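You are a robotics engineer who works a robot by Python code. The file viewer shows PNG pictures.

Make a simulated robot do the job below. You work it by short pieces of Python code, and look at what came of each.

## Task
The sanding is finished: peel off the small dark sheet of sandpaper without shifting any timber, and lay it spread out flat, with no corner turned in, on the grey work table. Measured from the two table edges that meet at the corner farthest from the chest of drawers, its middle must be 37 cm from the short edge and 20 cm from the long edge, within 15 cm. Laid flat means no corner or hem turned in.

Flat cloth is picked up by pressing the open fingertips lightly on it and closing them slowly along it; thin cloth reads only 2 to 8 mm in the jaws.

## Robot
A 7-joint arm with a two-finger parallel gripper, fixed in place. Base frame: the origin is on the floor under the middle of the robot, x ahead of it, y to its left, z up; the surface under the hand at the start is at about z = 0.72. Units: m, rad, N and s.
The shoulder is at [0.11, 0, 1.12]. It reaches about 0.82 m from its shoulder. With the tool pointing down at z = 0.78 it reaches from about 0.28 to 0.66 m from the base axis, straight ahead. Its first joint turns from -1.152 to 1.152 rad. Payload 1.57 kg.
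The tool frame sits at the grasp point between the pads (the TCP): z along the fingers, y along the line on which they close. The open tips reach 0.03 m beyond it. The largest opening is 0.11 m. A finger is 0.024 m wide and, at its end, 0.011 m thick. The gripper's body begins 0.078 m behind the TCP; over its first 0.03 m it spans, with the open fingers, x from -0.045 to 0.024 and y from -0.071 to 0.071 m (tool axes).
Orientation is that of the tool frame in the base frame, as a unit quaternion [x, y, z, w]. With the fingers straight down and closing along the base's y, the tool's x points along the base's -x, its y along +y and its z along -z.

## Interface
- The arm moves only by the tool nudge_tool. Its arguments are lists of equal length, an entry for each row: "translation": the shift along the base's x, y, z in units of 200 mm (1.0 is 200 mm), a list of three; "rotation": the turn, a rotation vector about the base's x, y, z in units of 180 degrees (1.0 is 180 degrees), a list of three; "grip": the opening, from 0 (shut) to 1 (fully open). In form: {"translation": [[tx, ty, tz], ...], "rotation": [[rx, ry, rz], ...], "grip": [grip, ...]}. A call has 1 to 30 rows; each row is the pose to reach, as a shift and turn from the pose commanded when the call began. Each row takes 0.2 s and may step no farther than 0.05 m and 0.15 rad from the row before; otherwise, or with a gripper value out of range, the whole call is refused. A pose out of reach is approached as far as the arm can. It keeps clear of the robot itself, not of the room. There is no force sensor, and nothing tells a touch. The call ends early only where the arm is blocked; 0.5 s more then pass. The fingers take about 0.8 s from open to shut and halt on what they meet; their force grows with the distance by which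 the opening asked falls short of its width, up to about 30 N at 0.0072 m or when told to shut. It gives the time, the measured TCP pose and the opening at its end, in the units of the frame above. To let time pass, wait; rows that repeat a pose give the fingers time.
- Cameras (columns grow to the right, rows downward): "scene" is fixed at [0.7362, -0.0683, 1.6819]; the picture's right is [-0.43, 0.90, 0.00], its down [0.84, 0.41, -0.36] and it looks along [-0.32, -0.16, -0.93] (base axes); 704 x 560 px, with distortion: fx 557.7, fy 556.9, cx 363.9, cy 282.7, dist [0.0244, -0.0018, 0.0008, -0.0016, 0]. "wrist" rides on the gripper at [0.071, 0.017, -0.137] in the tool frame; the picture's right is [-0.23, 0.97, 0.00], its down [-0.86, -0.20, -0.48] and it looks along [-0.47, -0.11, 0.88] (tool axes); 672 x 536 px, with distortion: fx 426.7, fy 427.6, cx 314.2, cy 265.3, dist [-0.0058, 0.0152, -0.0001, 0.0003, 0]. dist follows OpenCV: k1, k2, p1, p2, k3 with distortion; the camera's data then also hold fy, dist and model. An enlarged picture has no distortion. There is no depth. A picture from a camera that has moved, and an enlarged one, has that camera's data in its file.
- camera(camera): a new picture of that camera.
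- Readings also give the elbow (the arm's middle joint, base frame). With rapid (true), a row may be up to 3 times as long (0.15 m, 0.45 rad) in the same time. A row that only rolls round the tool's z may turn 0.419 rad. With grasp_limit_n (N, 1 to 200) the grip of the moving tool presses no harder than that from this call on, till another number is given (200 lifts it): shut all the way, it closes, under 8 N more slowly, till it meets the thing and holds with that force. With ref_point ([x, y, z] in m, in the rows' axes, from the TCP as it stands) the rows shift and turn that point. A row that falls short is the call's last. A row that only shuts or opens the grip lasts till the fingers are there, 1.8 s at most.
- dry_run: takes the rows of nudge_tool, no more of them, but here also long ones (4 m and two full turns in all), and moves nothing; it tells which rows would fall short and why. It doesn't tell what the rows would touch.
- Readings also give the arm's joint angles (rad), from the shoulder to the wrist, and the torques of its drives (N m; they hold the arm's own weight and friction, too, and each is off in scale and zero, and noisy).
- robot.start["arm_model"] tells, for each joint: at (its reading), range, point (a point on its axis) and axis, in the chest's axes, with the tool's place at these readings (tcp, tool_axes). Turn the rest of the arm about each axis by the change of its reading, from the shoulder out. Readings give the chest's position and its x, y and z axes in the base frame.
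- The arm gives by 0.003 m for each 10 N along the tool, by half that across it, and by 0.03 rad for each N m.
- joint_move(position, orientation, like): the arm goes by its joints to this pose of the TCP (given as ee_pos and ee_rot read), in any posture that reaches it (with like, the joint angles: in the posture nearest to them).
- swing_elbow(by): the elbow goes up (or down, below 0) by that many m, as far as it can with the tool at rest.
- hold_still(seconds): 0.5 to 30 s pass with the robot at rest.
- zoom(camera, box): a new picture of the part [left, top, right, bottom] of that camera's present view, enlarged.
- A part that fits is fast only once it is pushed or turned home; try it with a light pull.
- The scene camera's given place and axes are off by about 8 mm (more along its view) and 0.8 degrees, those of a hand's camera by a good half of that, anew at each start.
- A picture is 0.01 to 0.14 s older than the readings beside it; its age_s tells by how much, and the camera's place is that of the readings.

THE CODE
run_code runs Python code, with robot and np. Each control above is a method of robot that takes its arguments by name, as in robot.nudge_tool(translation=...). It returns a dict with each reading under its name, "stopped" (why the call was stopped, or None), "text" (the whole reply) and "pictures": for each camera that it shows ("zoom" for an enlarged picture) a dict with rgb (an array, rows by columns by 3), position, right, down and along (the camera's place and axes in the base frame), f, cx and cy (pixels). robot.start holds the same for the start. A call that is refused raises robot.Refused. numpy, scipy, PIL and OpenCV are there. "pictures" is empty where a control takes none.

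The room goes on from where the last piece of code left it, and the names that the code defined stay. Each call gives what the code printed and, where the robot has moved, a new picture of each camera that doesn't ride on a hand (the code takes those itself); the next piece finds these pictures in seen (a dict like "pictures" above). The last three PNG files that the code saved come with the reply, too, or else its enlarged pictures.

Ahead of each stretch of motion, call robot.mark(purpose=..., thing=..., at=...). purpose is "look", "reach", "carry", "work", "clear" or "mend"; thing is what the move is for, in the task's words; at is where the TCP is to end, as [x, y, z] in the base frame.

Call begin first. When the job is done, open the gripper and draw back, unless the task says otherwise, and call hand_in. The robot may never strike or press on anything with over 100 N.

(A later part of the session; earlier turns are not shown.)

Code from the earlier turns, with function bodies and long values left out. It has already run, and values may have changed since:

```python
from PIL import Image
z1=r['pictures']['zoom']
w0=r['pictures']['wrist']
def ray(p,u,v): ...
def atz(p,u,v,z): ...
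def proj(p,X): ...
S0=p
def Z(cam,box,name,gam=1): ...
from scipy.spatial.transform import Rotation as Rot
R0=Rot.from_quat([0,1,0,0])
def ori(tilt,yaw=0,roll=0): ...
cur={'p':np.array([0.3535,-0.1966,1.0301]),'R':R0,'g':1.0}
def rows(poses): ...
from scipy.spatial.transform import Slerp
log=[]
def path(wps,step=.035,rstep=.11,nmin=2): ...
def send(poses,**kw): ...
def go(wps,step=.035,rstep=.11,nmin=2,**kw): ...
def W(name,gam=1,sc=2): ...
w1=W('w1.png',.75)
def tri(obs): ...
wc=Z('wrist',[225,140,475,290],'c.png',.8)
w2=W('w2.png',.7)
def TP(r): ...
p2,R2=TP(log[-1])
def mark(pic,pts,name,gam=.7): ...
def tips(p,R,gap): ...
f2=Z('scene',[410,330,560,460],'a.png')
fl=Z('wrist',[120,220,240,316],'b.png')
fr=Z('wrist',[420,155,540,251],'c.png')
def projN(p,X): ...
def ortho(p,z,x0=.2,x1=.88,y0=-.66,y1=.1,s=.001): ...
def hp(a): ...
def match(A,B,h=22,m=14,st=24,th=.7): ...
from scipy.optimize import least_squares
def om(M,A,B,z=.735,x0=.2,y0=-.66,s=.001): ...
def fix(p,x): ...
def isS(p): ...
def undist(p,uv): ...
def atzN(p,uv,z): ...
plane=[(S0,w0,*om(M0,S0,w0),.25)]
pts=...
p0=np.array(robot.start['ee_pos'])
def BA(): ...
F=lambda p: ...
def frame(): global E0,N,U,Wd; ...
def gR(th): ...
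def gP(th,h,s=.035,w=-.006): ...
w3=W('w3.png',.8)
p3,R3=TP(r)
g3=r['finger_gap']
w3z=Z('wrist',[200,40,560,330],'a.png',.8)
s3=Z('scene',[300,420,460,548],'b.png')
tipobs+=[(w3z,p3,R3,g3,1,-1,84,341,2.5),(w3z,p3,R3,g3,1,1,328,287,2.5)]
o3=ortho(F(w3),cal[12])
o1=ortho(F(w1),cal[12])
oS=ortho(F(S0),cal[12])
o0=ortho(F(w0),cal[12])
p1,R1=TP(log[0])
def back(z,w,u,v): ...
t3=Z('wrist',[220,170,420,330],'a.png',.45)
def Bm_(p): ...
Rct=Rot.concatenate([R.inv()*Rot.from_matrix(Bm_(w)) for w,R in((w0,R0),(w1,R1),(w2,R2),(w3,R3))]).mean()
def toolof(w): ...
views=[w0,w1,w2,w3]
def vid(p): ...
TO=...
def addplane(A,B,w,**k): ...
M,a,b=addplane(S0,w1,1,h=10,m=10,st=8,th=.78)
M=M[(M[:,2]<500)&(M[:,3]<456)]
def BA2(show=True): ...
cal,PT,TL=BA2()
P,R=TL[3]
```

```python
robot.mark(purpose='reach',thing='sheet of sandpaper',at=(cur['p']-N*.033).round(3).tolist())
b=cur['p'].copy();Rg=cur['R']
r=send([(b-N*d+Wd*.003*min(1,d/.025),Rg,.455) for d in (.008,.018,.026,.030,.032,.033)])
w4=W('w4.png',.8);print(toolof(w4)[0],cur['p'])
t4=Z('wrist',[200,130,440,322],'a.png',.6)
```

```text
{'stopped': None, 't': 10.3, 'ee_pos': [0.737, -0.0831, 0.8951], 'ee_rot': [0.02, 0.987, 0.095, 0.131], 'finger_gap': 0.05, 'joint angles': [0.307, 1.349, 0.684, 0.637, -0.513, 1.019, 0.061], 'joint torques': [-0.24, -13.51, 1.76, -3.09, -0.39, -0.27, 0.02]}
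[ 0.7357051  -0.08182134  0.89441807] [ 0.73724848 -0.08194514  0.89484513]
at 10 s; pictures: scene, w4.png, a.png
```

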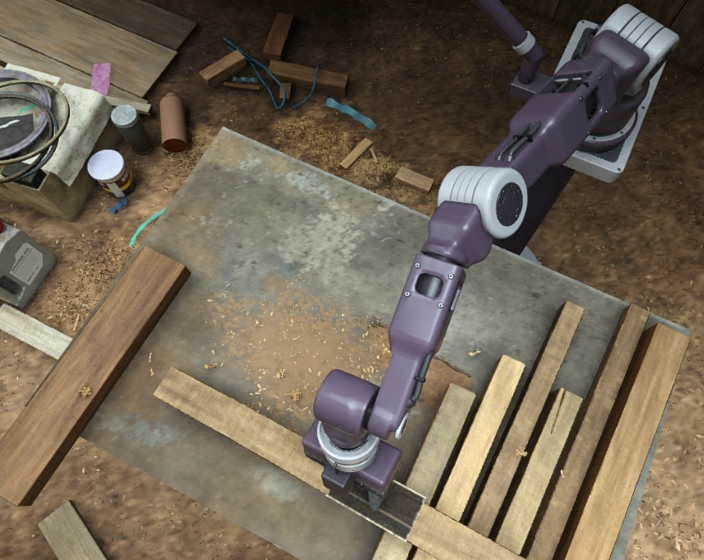

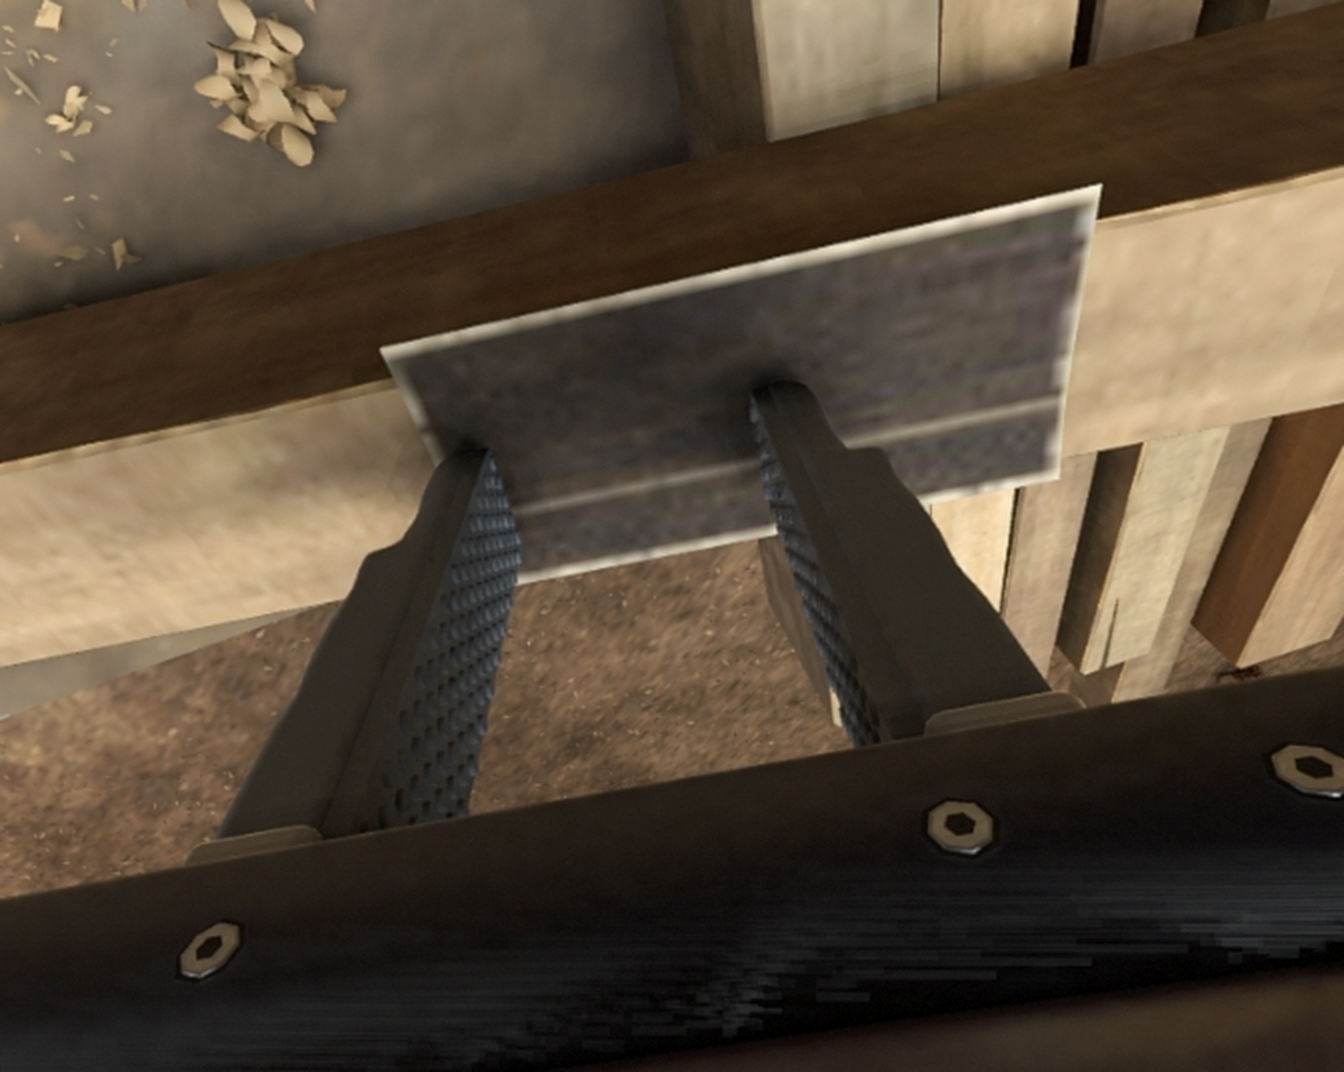

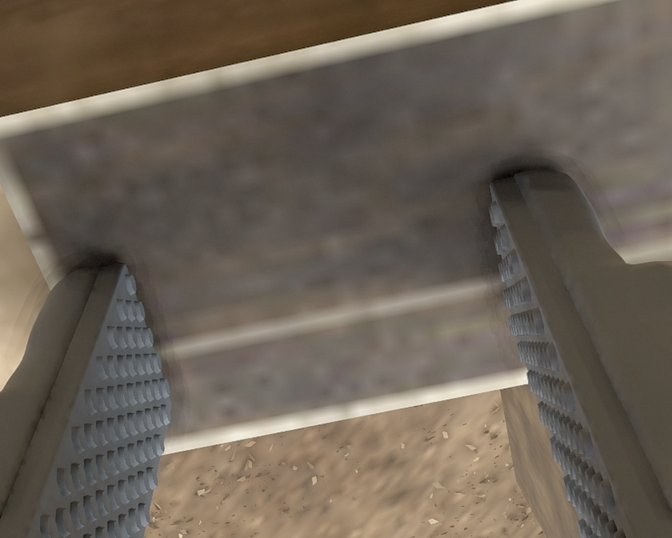

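```python
views.append(w4)
t4a=Z('wrist',[170,70,570,390],'a.png',.8)
for k,uv in zip('ABC',[(379,347),(1103,184),(1058,478)]): pts[k].append((w4,uv[0]/2-.25,uv[1]/2-.25))
cal,PT,TL=BA2(False);frame();P,R=TL[4]
n2=np.cross(PT['C']+PT['D']-PT['A']-PT['B'],U);n2/=np.linalg.norm(n2)
for sy in(-1,1):
    X=P+R.apply([.012,sy*g3/2,.03])-E0;print('tip s,w,h',X@U,X@Wd,X@n2)
```

```text
[-0.0055  0.0065 -0.0125 -0.0015 -0.0008 -0.012  -0.0019 -0.0022  0.0108
  0.0096  0.0064 -0.0008  0.7219  0.0117  0.0009  0.0288] 
 [[ 0.0002  0.0002 -0.0002  0.0006  0.0006  0.0004]
 [ 0.0004  0.0001 -0.      0.0009  0.0004 -0.0002]
 [ 0.0004  0.0002  0.0002 -0.0002 -0.0001  0.0004]
 [-0.0009 -0.0013 -0.0002  0.0008 -0.001   0.0004]
 [-0.0001  0.0011  0.0004 -0.0013  0.0007 -0.0009]] 
sd [0.0024 0.0026 0.0024 0.0028 0.0029 0.0023 0.0005 0.0006 0.001  0.0029
 0.0026 0.002  0.0019 0.0002 0.0002 0.0009] [0.0009 0.0006 0.0013 0.0009 0.0008 0.0012]
tip s,w,h 0.012548924701761006 -0.005327956230474671 -0.00100809029050932
tip s,w,h 0.06254600153350483 -0.005868236525820854 -0.0009994037936714968
at 10 s; pictures: a.png
```

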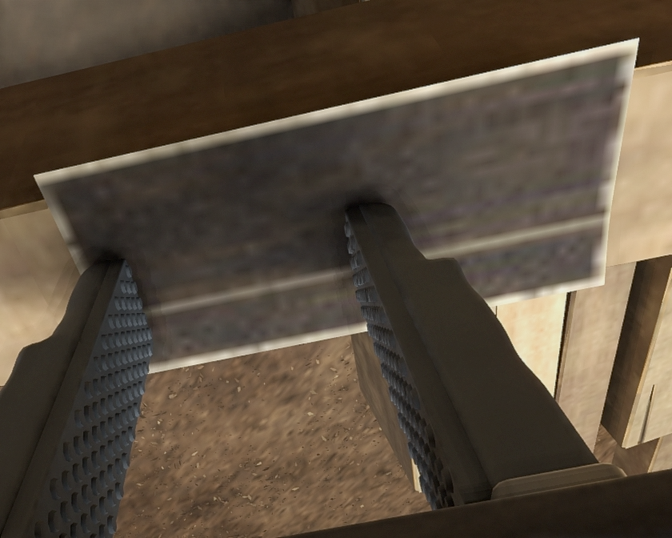

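```python
b=cur['p'].copy()
r=send([(b-N*.0015,Rg,.455)])
print(np.array(r['joint torques'])-log[-2]['joint torques'])
```

```text
{'stopped': None, 't': 10.7, 'ee_pos': [0.737, -0.0831, 0.8949], 'ee_rot': [0.02, 0.987, 0.095, 0.131], 'finger_gap': 0.05, 'joint angles': [0.309, 1.349, 0.684, 0.639, -0.513, 1.016, 0.061], 'joint torques': [0.37, -11.6, 1.36, -1.98, -0.29, -0.32, 0.01]}
[ 0.61  1.91 -0.4   1.11  0.1  -0.05 -0.01]
at 11 s; pictures: scene
```

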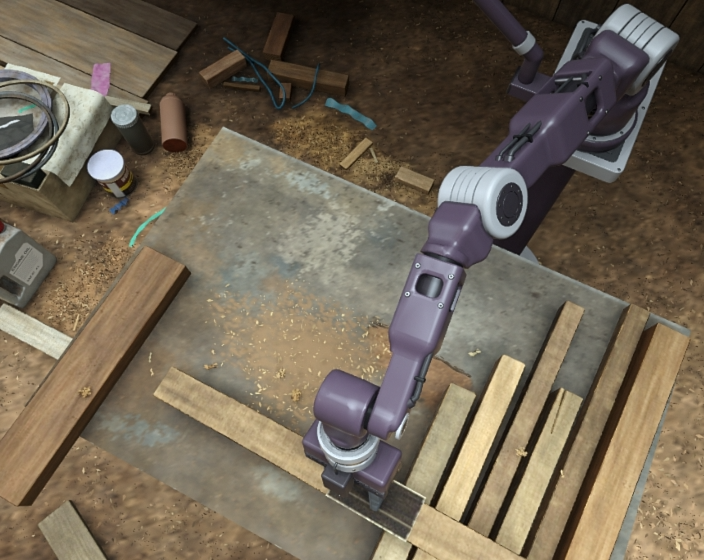

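```python
robot.mark(purpose='reach',thing='sheet of sandpaper',at=cur['p'].round(3).tolist())
b=cur['p'].copy()
r=send([(b,Rg,g/.11) for g in (.045,.040,.035,.030,.025)])
w5=W('w5.png',.7)
```

```text
{'stopped': None, 't': 12.9, 'ee_pos': [0.737, -0.0834, 0.8949], 'ee_rot': [0.021, 0.987, 0.093, 0.133], 'finger_gap': 0.0248, 'joint angles': [0.311, 1.342, 0.679, 0.654, -0.51, 1.004, 0.065], 'joint torques': [0.16, -11.36, 1.06, -2.26, -0.44, -0.15, 0.02]}
at 13 s; pictures: scene, w5.png
```

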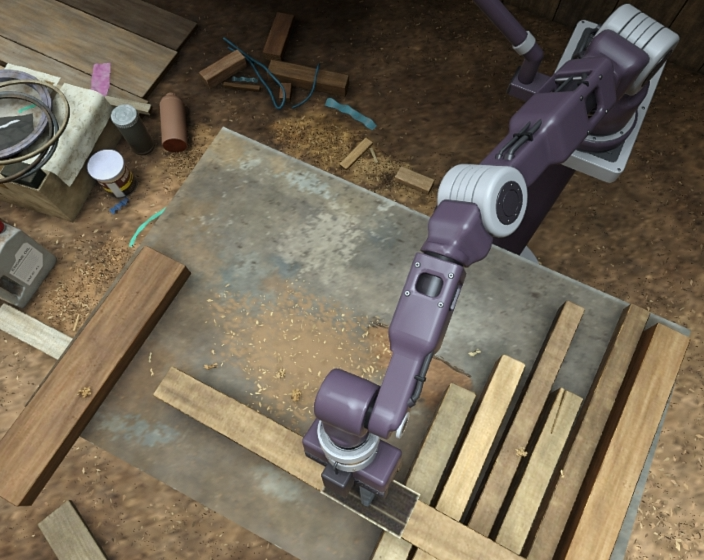

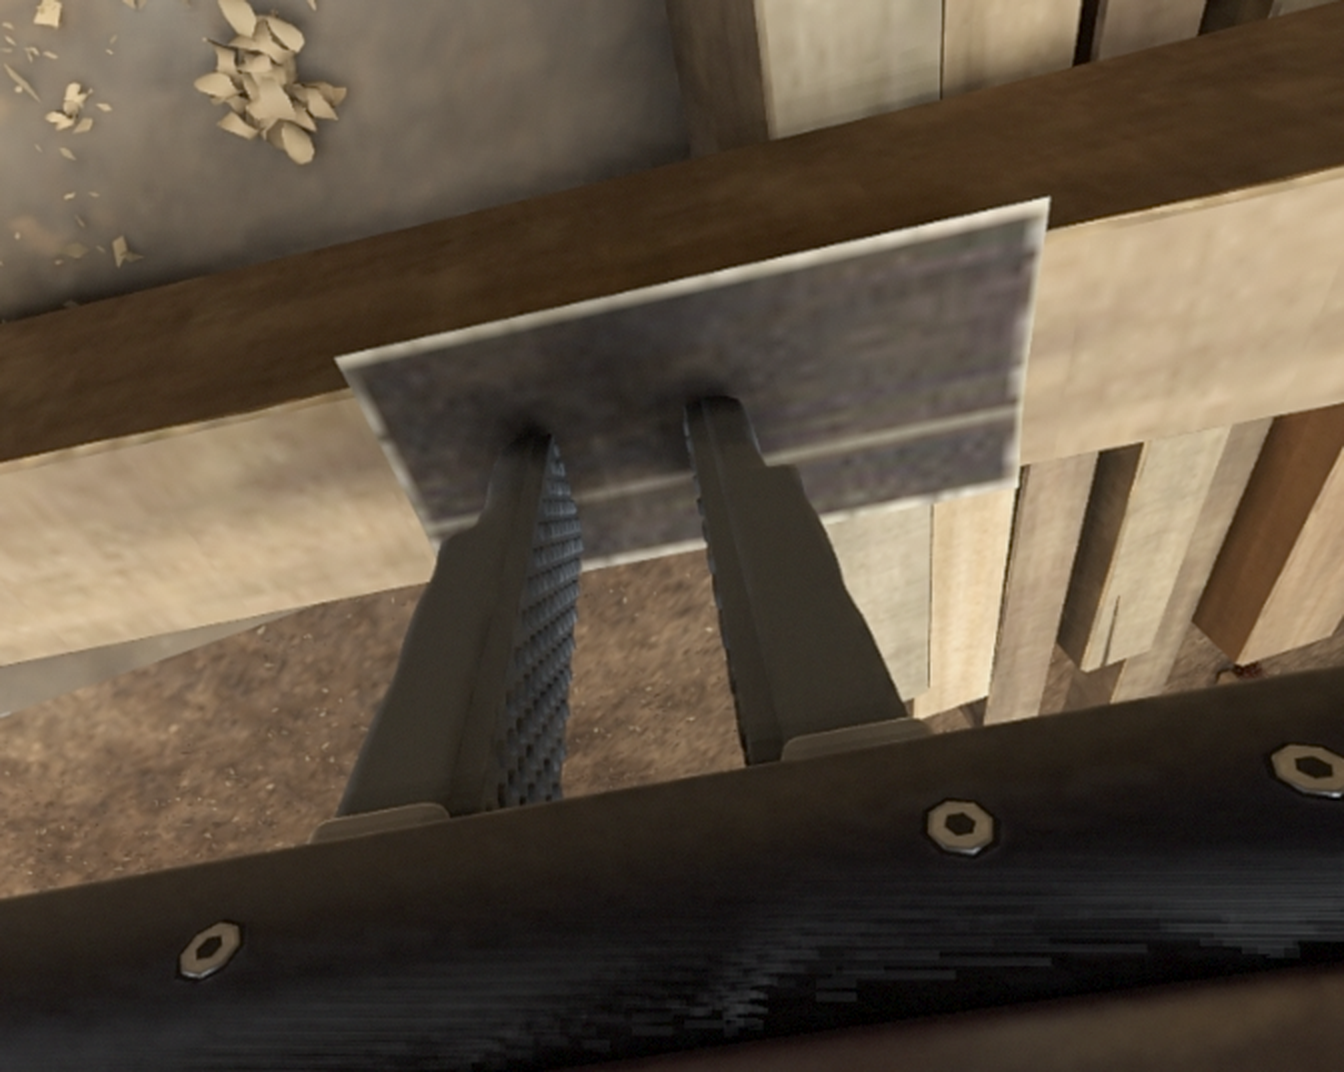

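```python
def onplane(w,u,v,P0,n):
    o,d=ray(F(w),u,v);return o+d*((P0-o)@n)/(d@n)
P,R=toolof(w5)
cs=[onplane(w5,u/2-.25,v/2-.25,E0,n2) for u,v in[(334,357),(1051,197),(1018,487)]]
for c in cs: print(((c-P)@U).round(4),((c-P)@Wd).round(4))
ds=((cs[0]+cs[1])/2-P)@U;print(ds)
b=cur['p'].copy();PRESS=b+U*ds
robot.mark(purpose='mend',thing='sheet of sandpaper',at=(PRESS-N*.002).round(3).tolist())
G=.1/.11
r=send([(b+N*.005,Rg,.025/.11),(b+N*.008+U*ds*.2,Rg,.5),(b+N*.009+U*ds*.6,Rg,G),(PRESS+N*.008,Rg,G),(PRESS+N*.006,Rg,G),(PRESS+N*.003,Rg,G),(PRESS,Rg,G),(PRESS-N*.002,Rg,G)])
w6=W('w6.png',.7)
```

```text
-0.0466 -0.0289
0.0788 -0.0287
0.0784 0.0325
0.016091455082840274
{'stopped': None, 't': 14.7, 'ee_pos': [0.7379, -0.0658, 0.8967], 'ee_rot': [0.02, 0.986, 0.095, 0.133], 'finger_gap': 0.0997, 'joint angles': [0.291, 1.319, 0.66, 0.7, -0.497, 0.976, 0.099], 'joint torques': [0.26, -9.97, 1.2, -1.91, -0.34, -0.23, 0.01]}
at 15 s; pictures: scene, w6.png
```

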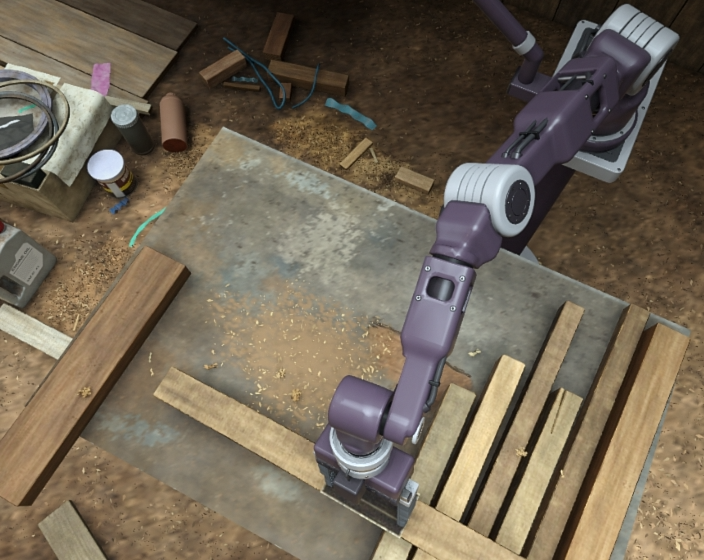

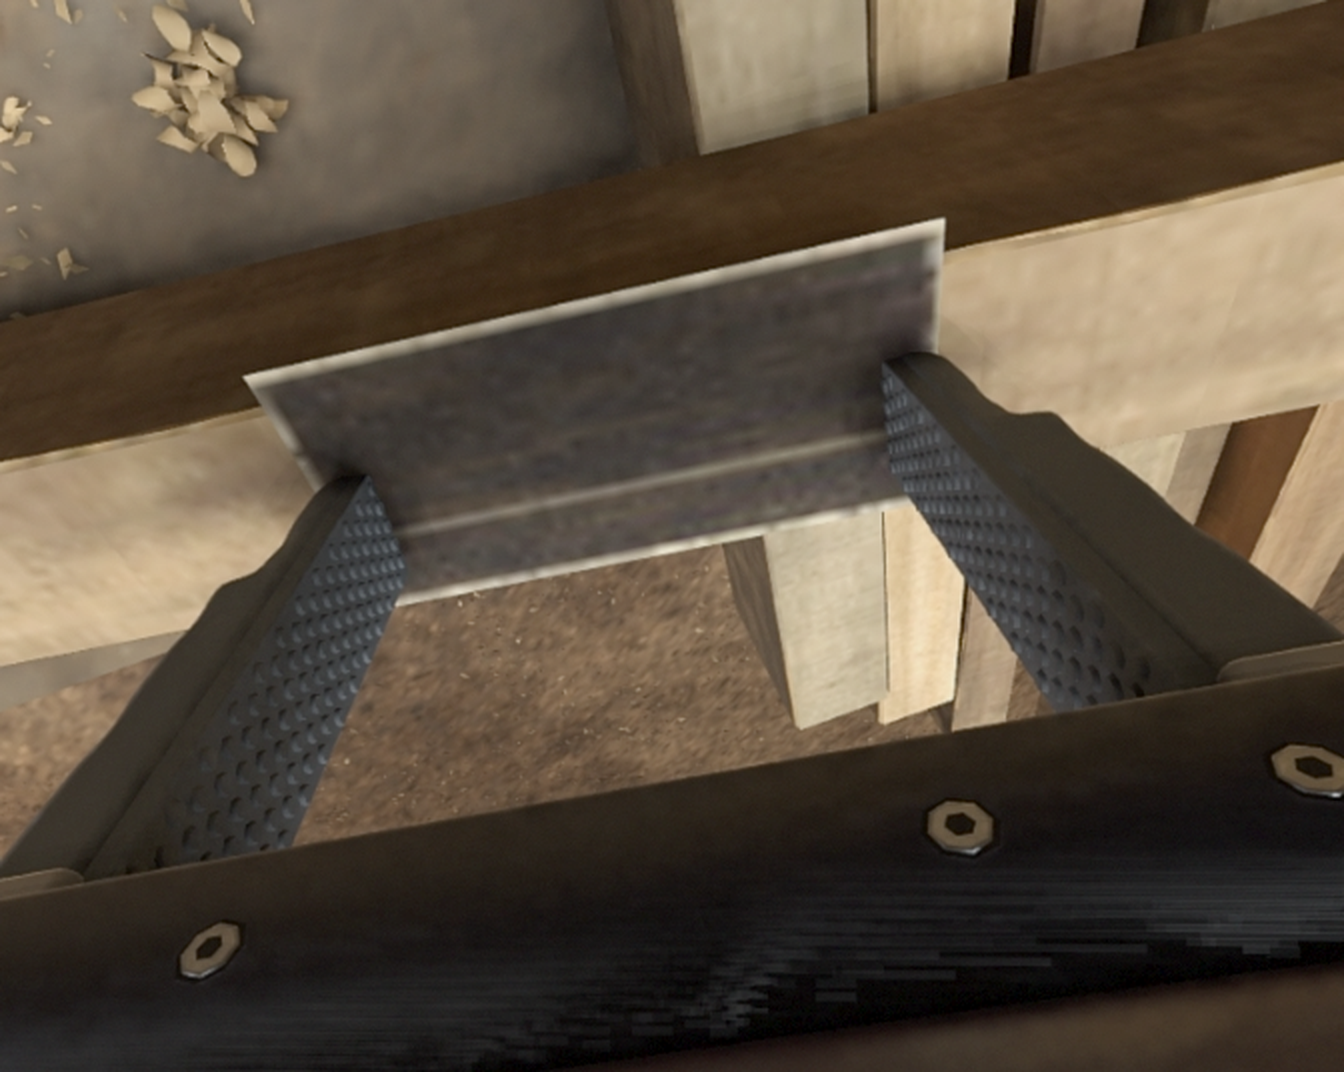

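```python
robot.mark(purpose='reach',thing='sheet of sandpaper',at=cur['p'].round(3).tolist())
b=cur['p'].copy()
r=send([(b,Rg,g/.11) for g in (.096,.092,.088,.084,.080)])
w7=W('w7.png',.7)
```

```text
{'stopped': None, 't': 16.9, 'ee_pos': [0.7379, -0.066, 0.8967], 'ee_rot': [0.022, 0.986, 0.096, 0.132], 'finger_gap': 0.0784, 'joint angles': [0.29, 1.325, 0.661, 0.686, -0.497, 0.986, 0.099], 'joint torques': [-0.29, -10.25, 0.64, -1.35, -0.33, -0.14, 0.09]}
at 17 s; pictures: scene, w7.png
```

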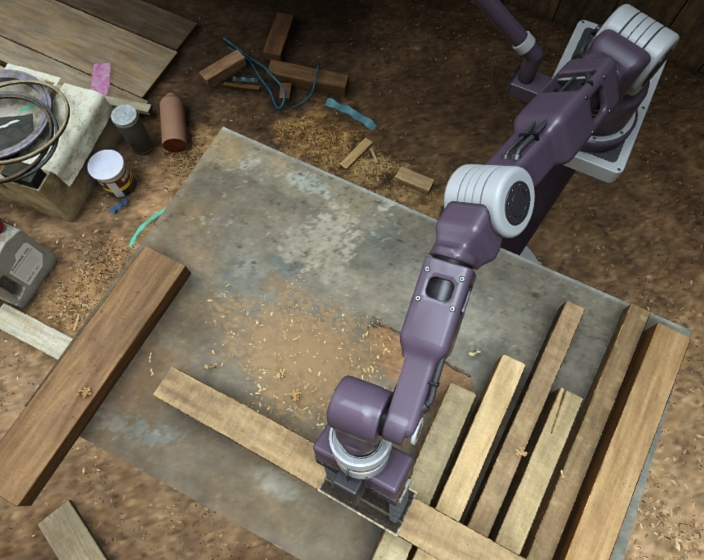

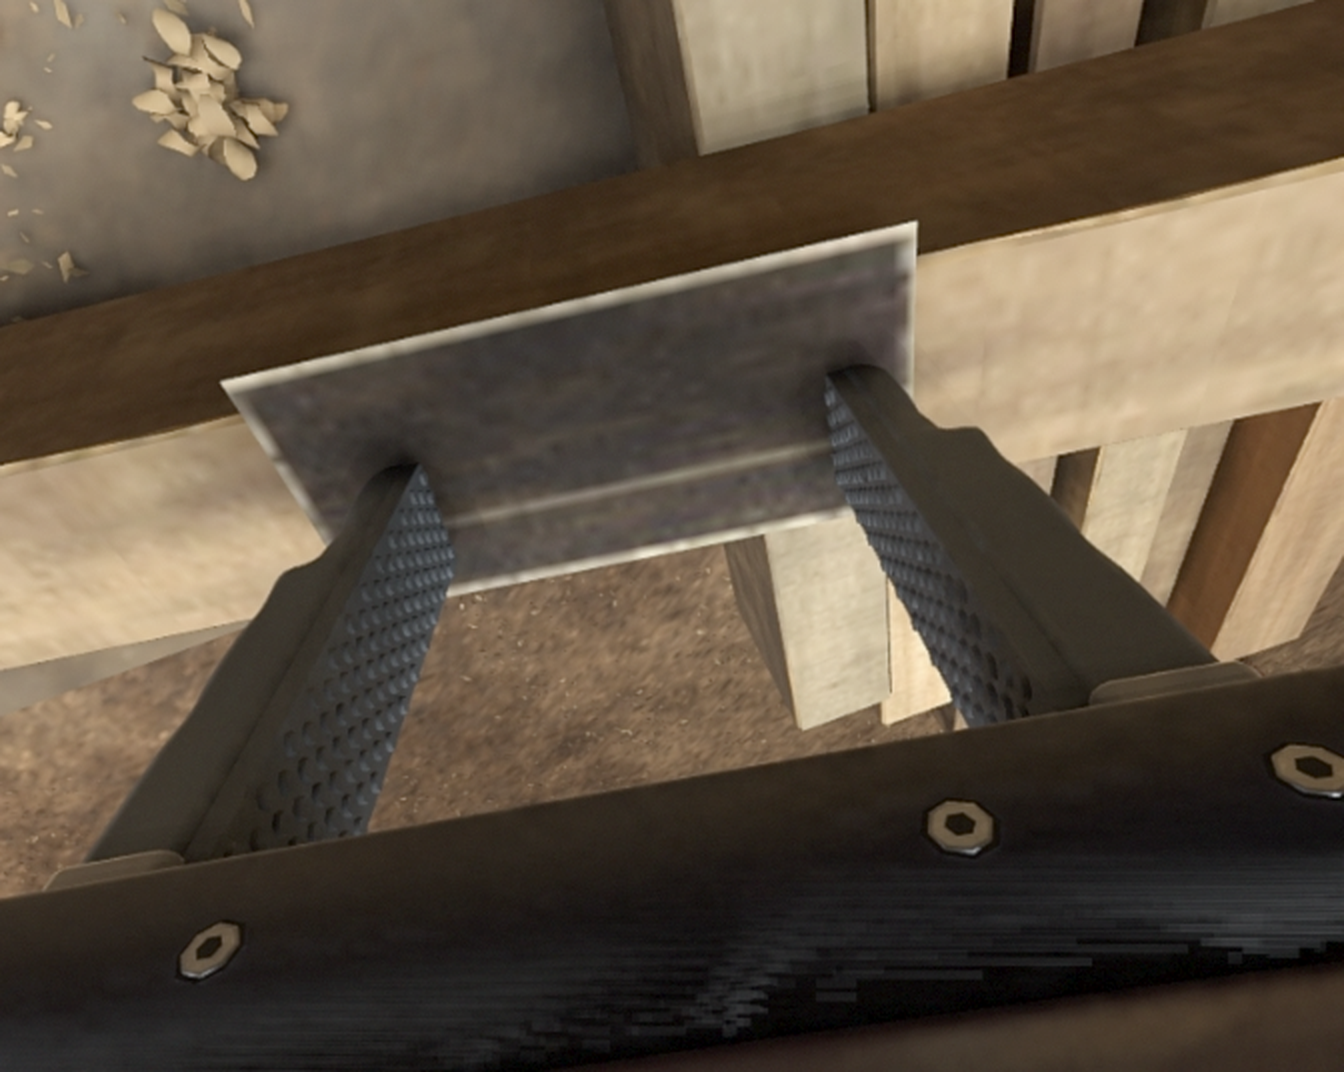

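```python
AM=robot.start['arm_model'];CH=np.array([.1107,0.0,1.12])
def fk(q):
    Rr=np.eye(3);t=np.zeros(3);ps=[];ax=[]
    for i in range(7):
        a=Rr@np.array(AM['axis'][i]);pt=Rr@np.array(AM['point'][i])+t;ps.append(pt);ax.append(a)
        Q=Rot.from_rotvec(a/np.linalg.norm(a)*(q[i]-AM['at'][i])).as_matrix();Rr=Q@Rr;t=Q@(t-pt)+pt
    return np.array(ps),np.array(ax),Rr@np.array(AM['tcp'])+t,Rr@np.array(AM['tool_axes']).T
def wrench(r,r0):
    ps,ax,tcp,Rt=fk(r['joint angles']);c=tcp+Rt@[.012,0,.03]
    J=np.r_[np.cross(ax,c-ps).T,ax.T];B=np.c_[Wd,U,N];T=np.kron(np.eye(2),B)
    dt=np.array(r['joint torques'])-r0;s=np.array([.3,.4,.3,.25,.06,.06,.04])
    A=-(J.T@T)[:,[0,1,2,3,5]]/s[:,None];x=np.linalg.lstsq(A,dt/s,rcond=None)[0]
    return x.round(2),np.sqrt(np.diag(np.linalg.inv(A.T@A))).round(2)
t0=(np.array(log[2]['joint torques'])+log[3]['joint torques'])/2
for r in log[3:]: print(r['t'],r['finger_gap'],*wrench(r,t0))
ta=Z('wrist',[130,190,250,286],'a.png',.55);tb=Z('wrist',[375,140,495,236],'b.png',.55);tc=Z('scene',[310,470,420,558],'c.png',.6)
```

```text
10.3 0.05 [0.   0.01 0.15 0.01 0.01] [0.3  0.52 0.63 0.16 0.06]
10.7 0.05 [-0.97  1.7   4.02 -0.38 -0.09] [0.3  0.52 0.63 0.16 0.06]
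12.9 0.0248 [-0.42  1.41  3.87 -0.1  -0.  ] [0.3  0.52 0.63 0.16 0.06]
14.7 0.0997 [-1.28  2.09  6.21 -0.31 -0.07] [0.3  0.52 0.64 0.16 0.06]
16.9 0.0784 [-0.94  0.99  6.53  0.05  0.1 ] [0.3  0.52 0.63 0.16 0.06]
at 17 s; pictures: a.png, b.png, c.png
```

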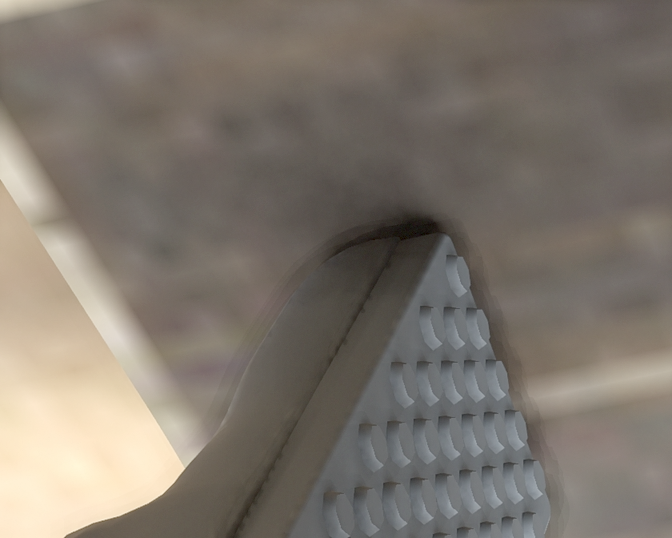

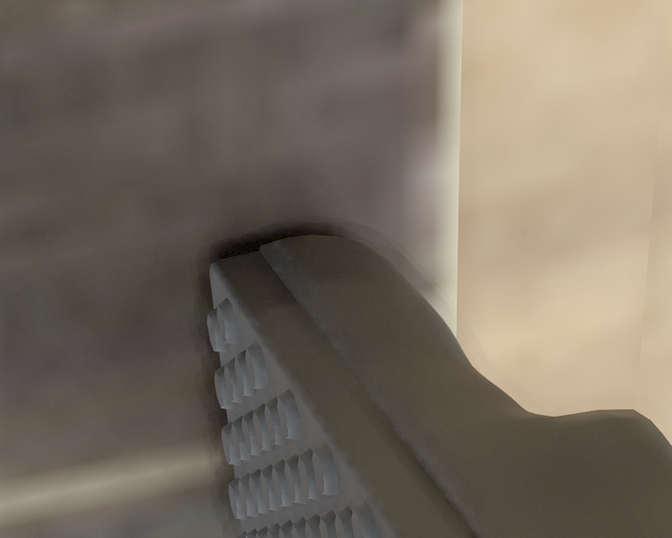

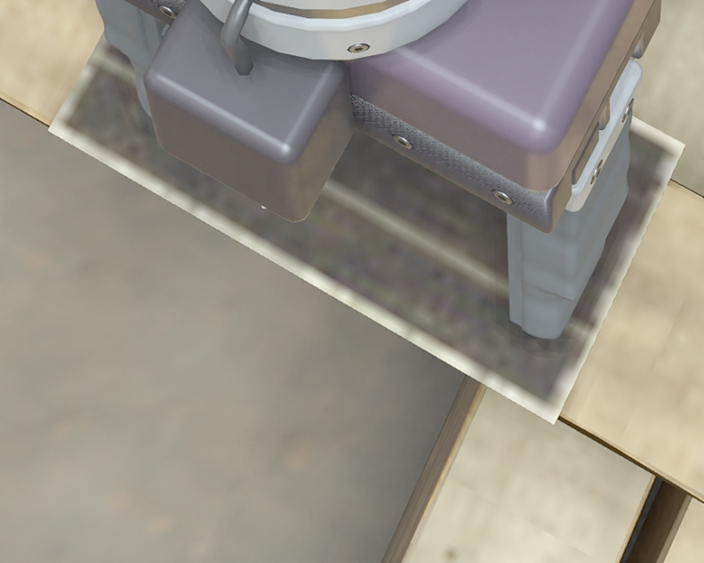

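```python
b=cur['p']-N*.0045
r=send([(b+N*.002,Rg,.08/.11),(b,Rg,.08/.11)]+[(b,Rg,g/.11) for g in (.076,.072,.068,.064)])
print(wrench(r,t0))
w8=W('w8.png',.7)
```

```text
{'stopped': None, 't': 19.2, 'ee_pos': [0.7373, -0.0666, 0.8976], 'ee_rot': [0.022, 0.987, 0.093, 0.133], 'finger_gap': 0.0638, 'joint angles': [0.288, 1.326, 0.66, 0.682, -0.497, 0.988, 0.099], 'joint torques': [-1.79, -4.62, 1.36, 0.69, 0.35, 0.53, 0.0]}
(array([-0.02,  0.34, 14.34, -0.15, -0.05]), array([0.3 , 0.52, 0.63, 0.16, 0.06]))
at 19 s; pictures: scene, w8.png
```

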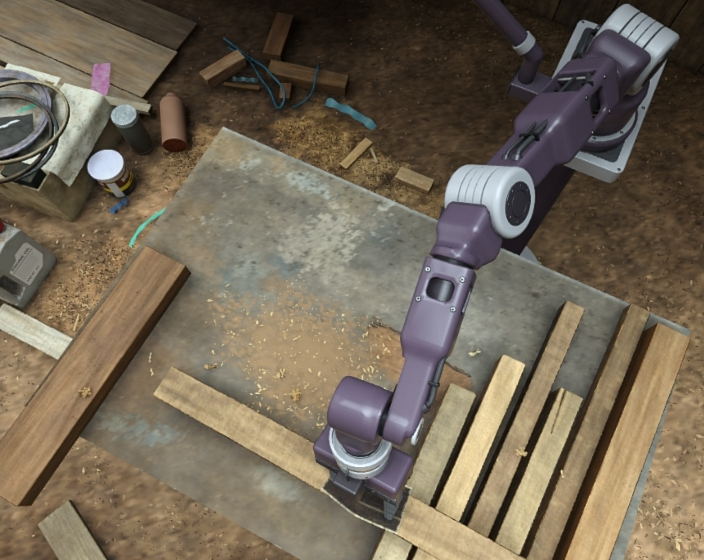

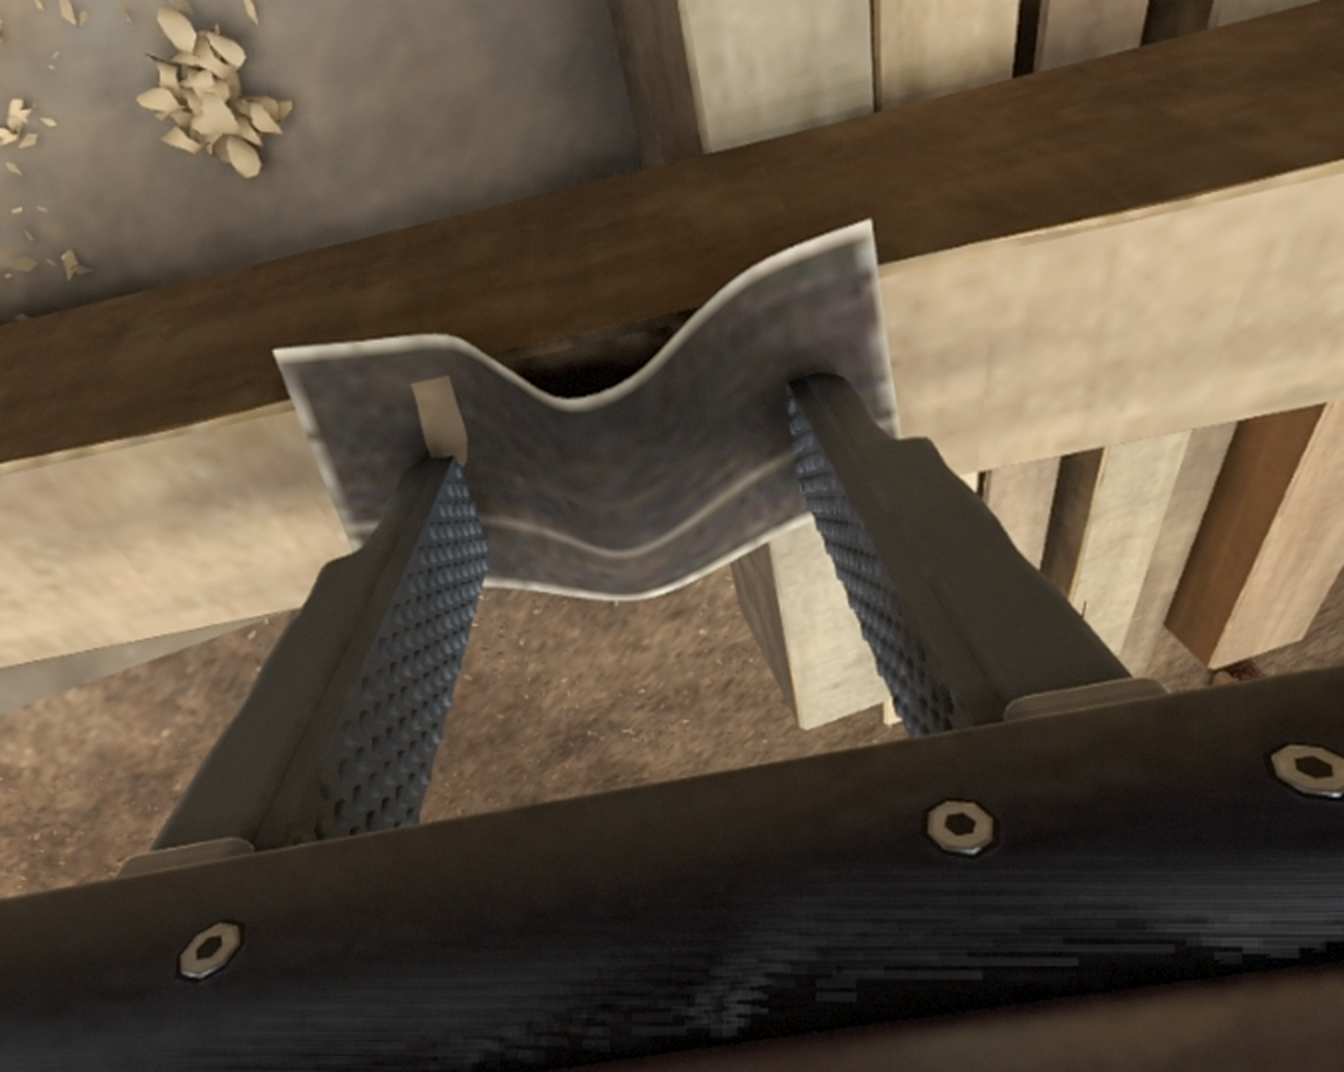

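```python
b=cur['p'].copy()
gs=[.058,.051,.044,.037,.030,.023,.016,.009,0]
r=send([(b+N*.003*min(1,(i+1)/6),Rg,g/.11) for i,g in enumerate(gs)],grasp_limit_n=15)
print(wrench(r,t0))
w9=W('w9.png',.7)
```

```text
{'stopped': None, 't': 24.3, 'ee_pos': [0.7372, -0.0665, 0.8979], 'ee_rot': [0.021, 0.987, 0.091, 0.132], 'finger_gap': 0.0117, 'joint angles': [0.286, 1.319, 0.649, 0.695, -0.496, 0.977, 0.103], 'joint torques': [-1.66, -7.65, 1.18, -0.01, 0.17, 0.19, 0.1]}
(array([-0.45, -0.51, 10.48,  0.12,  0.11]), array([0.3 , 0.52, 0.63, 0.16, 0.06]))
at 24 s; pictures: scene, w9.png
```

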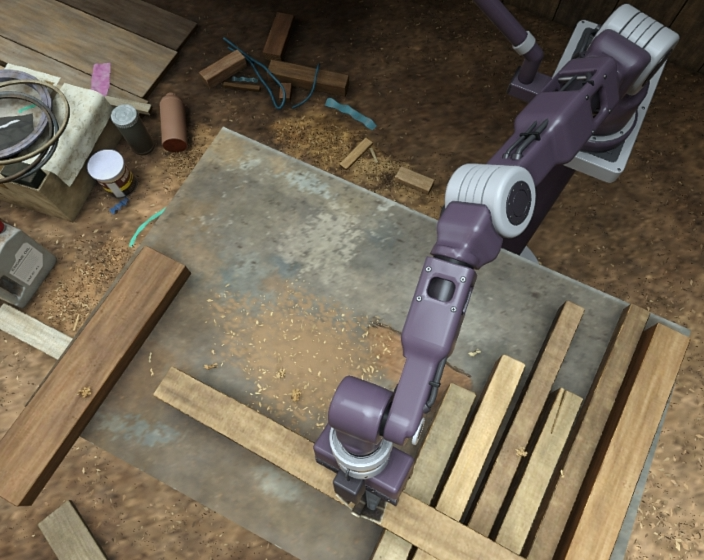

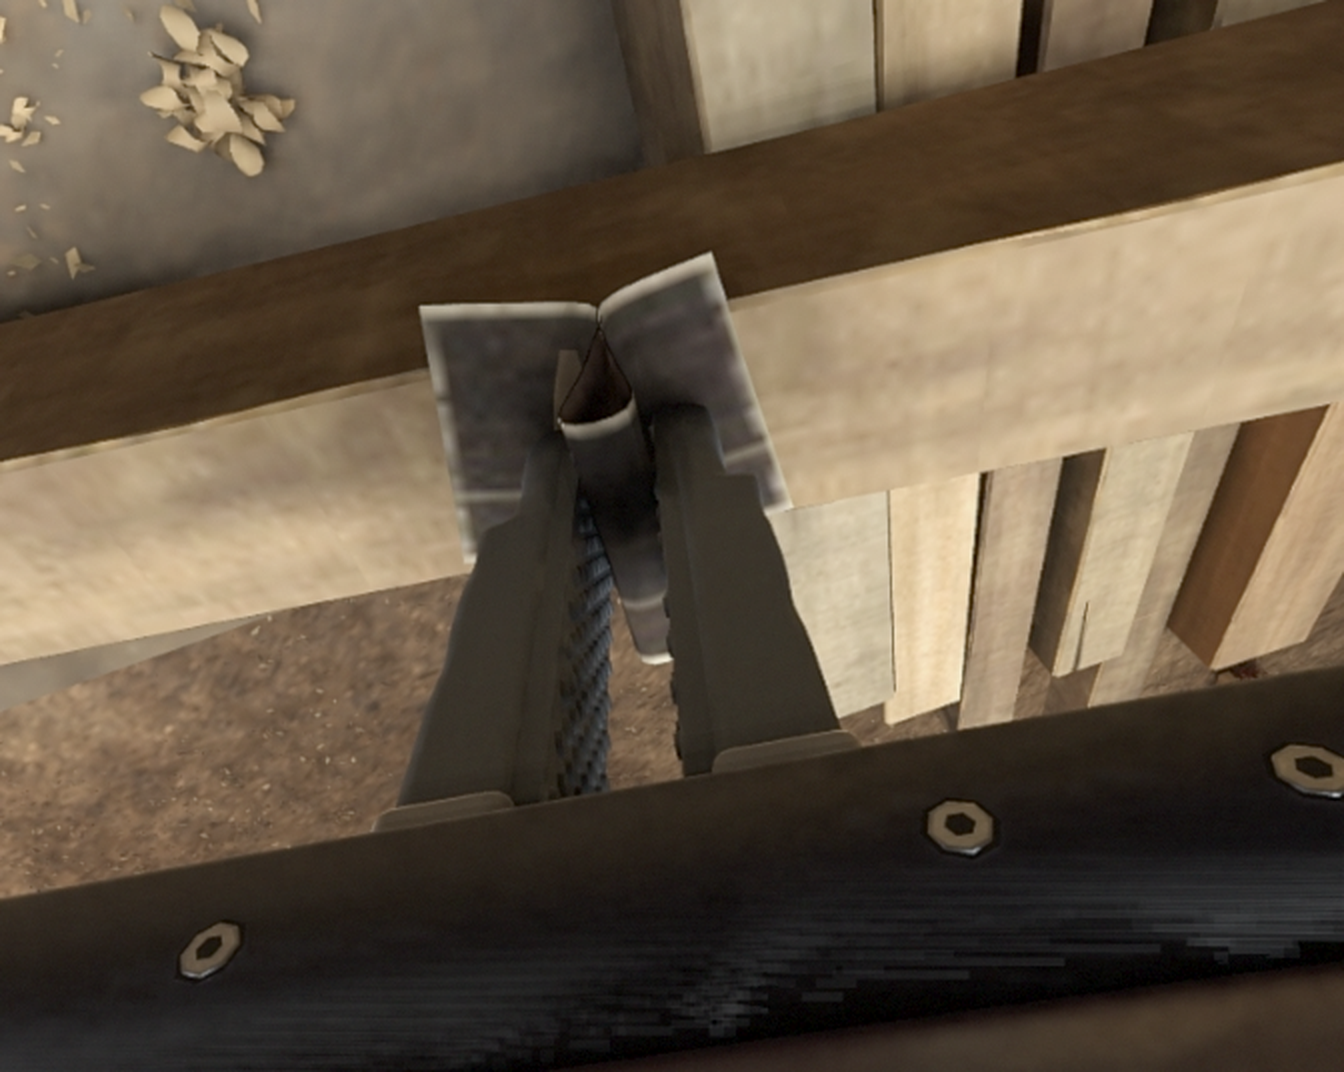

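```python
b=cur['p'].copy()
robot.mark(purpose='carry',thing='sheet of sandpaper',at=[.437,-.269,.752])
r=send([(b+N*d+np.array([-1,0,0])*x,Rg,0) for d,x in ((.003,0),(.006,0),(.011,0),(.02,.001),(.034,.005),(.048,.014),(.056,.026))])
w10=W('w10.png',.7)
```

```text
{'stopped': None, 't': 26.1, 'ee_pos': [0.7102, -0.0767, 0.9469], 'ee_rot': [0.021, 0.987, 0.09, 0.13], 'finger_gap': 0.0115, 'joint angles': [0.36, 1.131, 0.616, 0.948, -0.429, 0.929, 0.127], 'joint torques': [0.58, -13.89, 2.0, -2.92, -0.31, -0.3, 0.02]}
at 26 s; pictures: scene, w10.png
```

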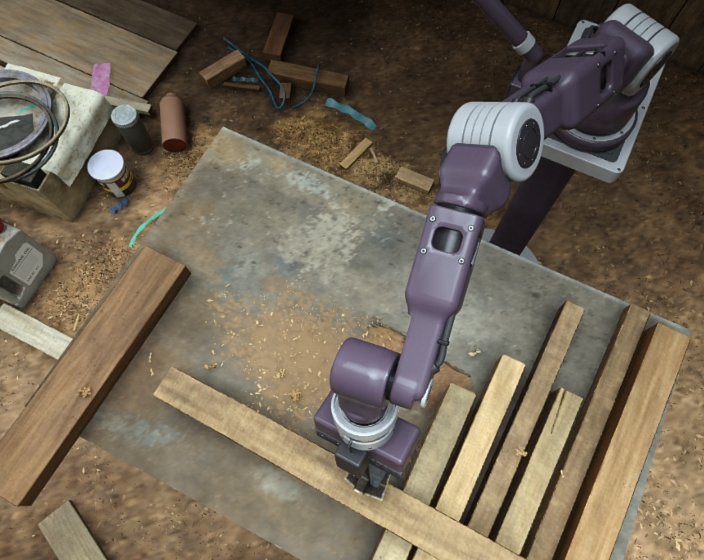

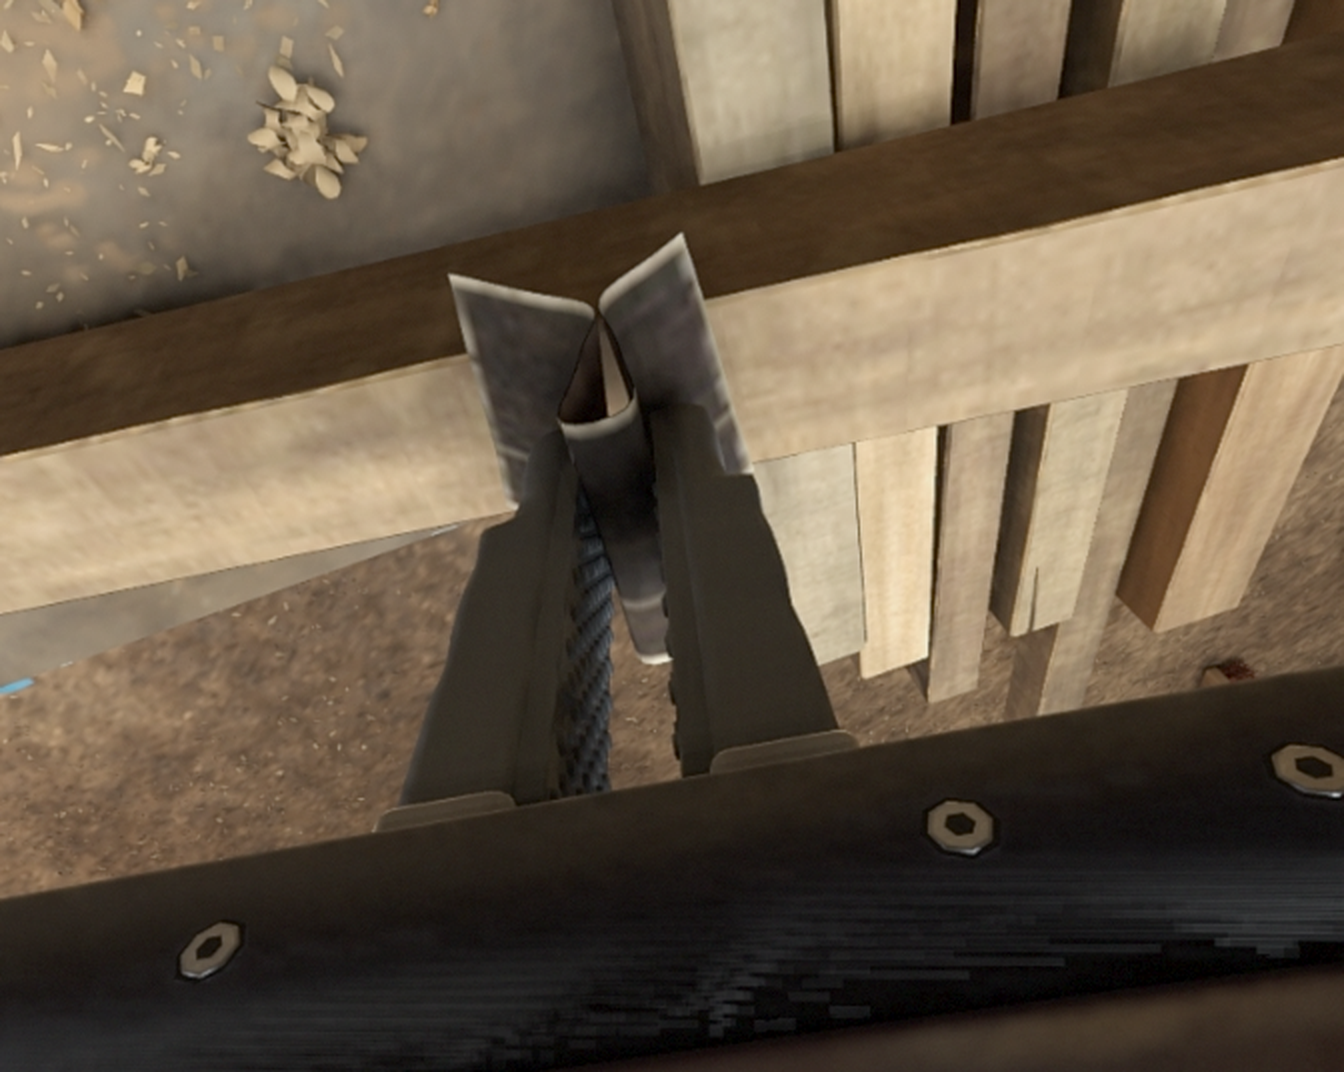

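```python
Rp=ori(11.6);PL=np.array([.425,-.269,.754])
wps=[([.61,-.14,.935],Slerp([0,1],Rot.concatenate([Rg,Rp]))(.4),0),([.46,-.247,.845],Rp,0),(PL+[0,0,.03],Rp,0)]
ps_=path(wps);print(len(ps_),robot.dry_run(**rows(ps_))['text'])
robot.mark(purpose='carry',thing='sheet of sandpaper',at=PL.tolist())
r=send(ps_)
w11=W('w11.png',.8)
```

```text
15 every row is in reach
{'stopped': None, 't': 29.7, 'ee_pos': [0.4238, -0.2697, 0.7831], 'ee_rot': [0.0, 0.995, 0.001, 0.099], 'finger_gap': 0.0114, 'joint angles': [0.759, 1.072, 0.101, 1.995, -0.557, -0.084, -0.161], 'joint torques': [0.45, -10.69, 0.44, -1.13, -0.14, -0.21, 0.07]}
at 30 s; pictures: scene, w11.png
```

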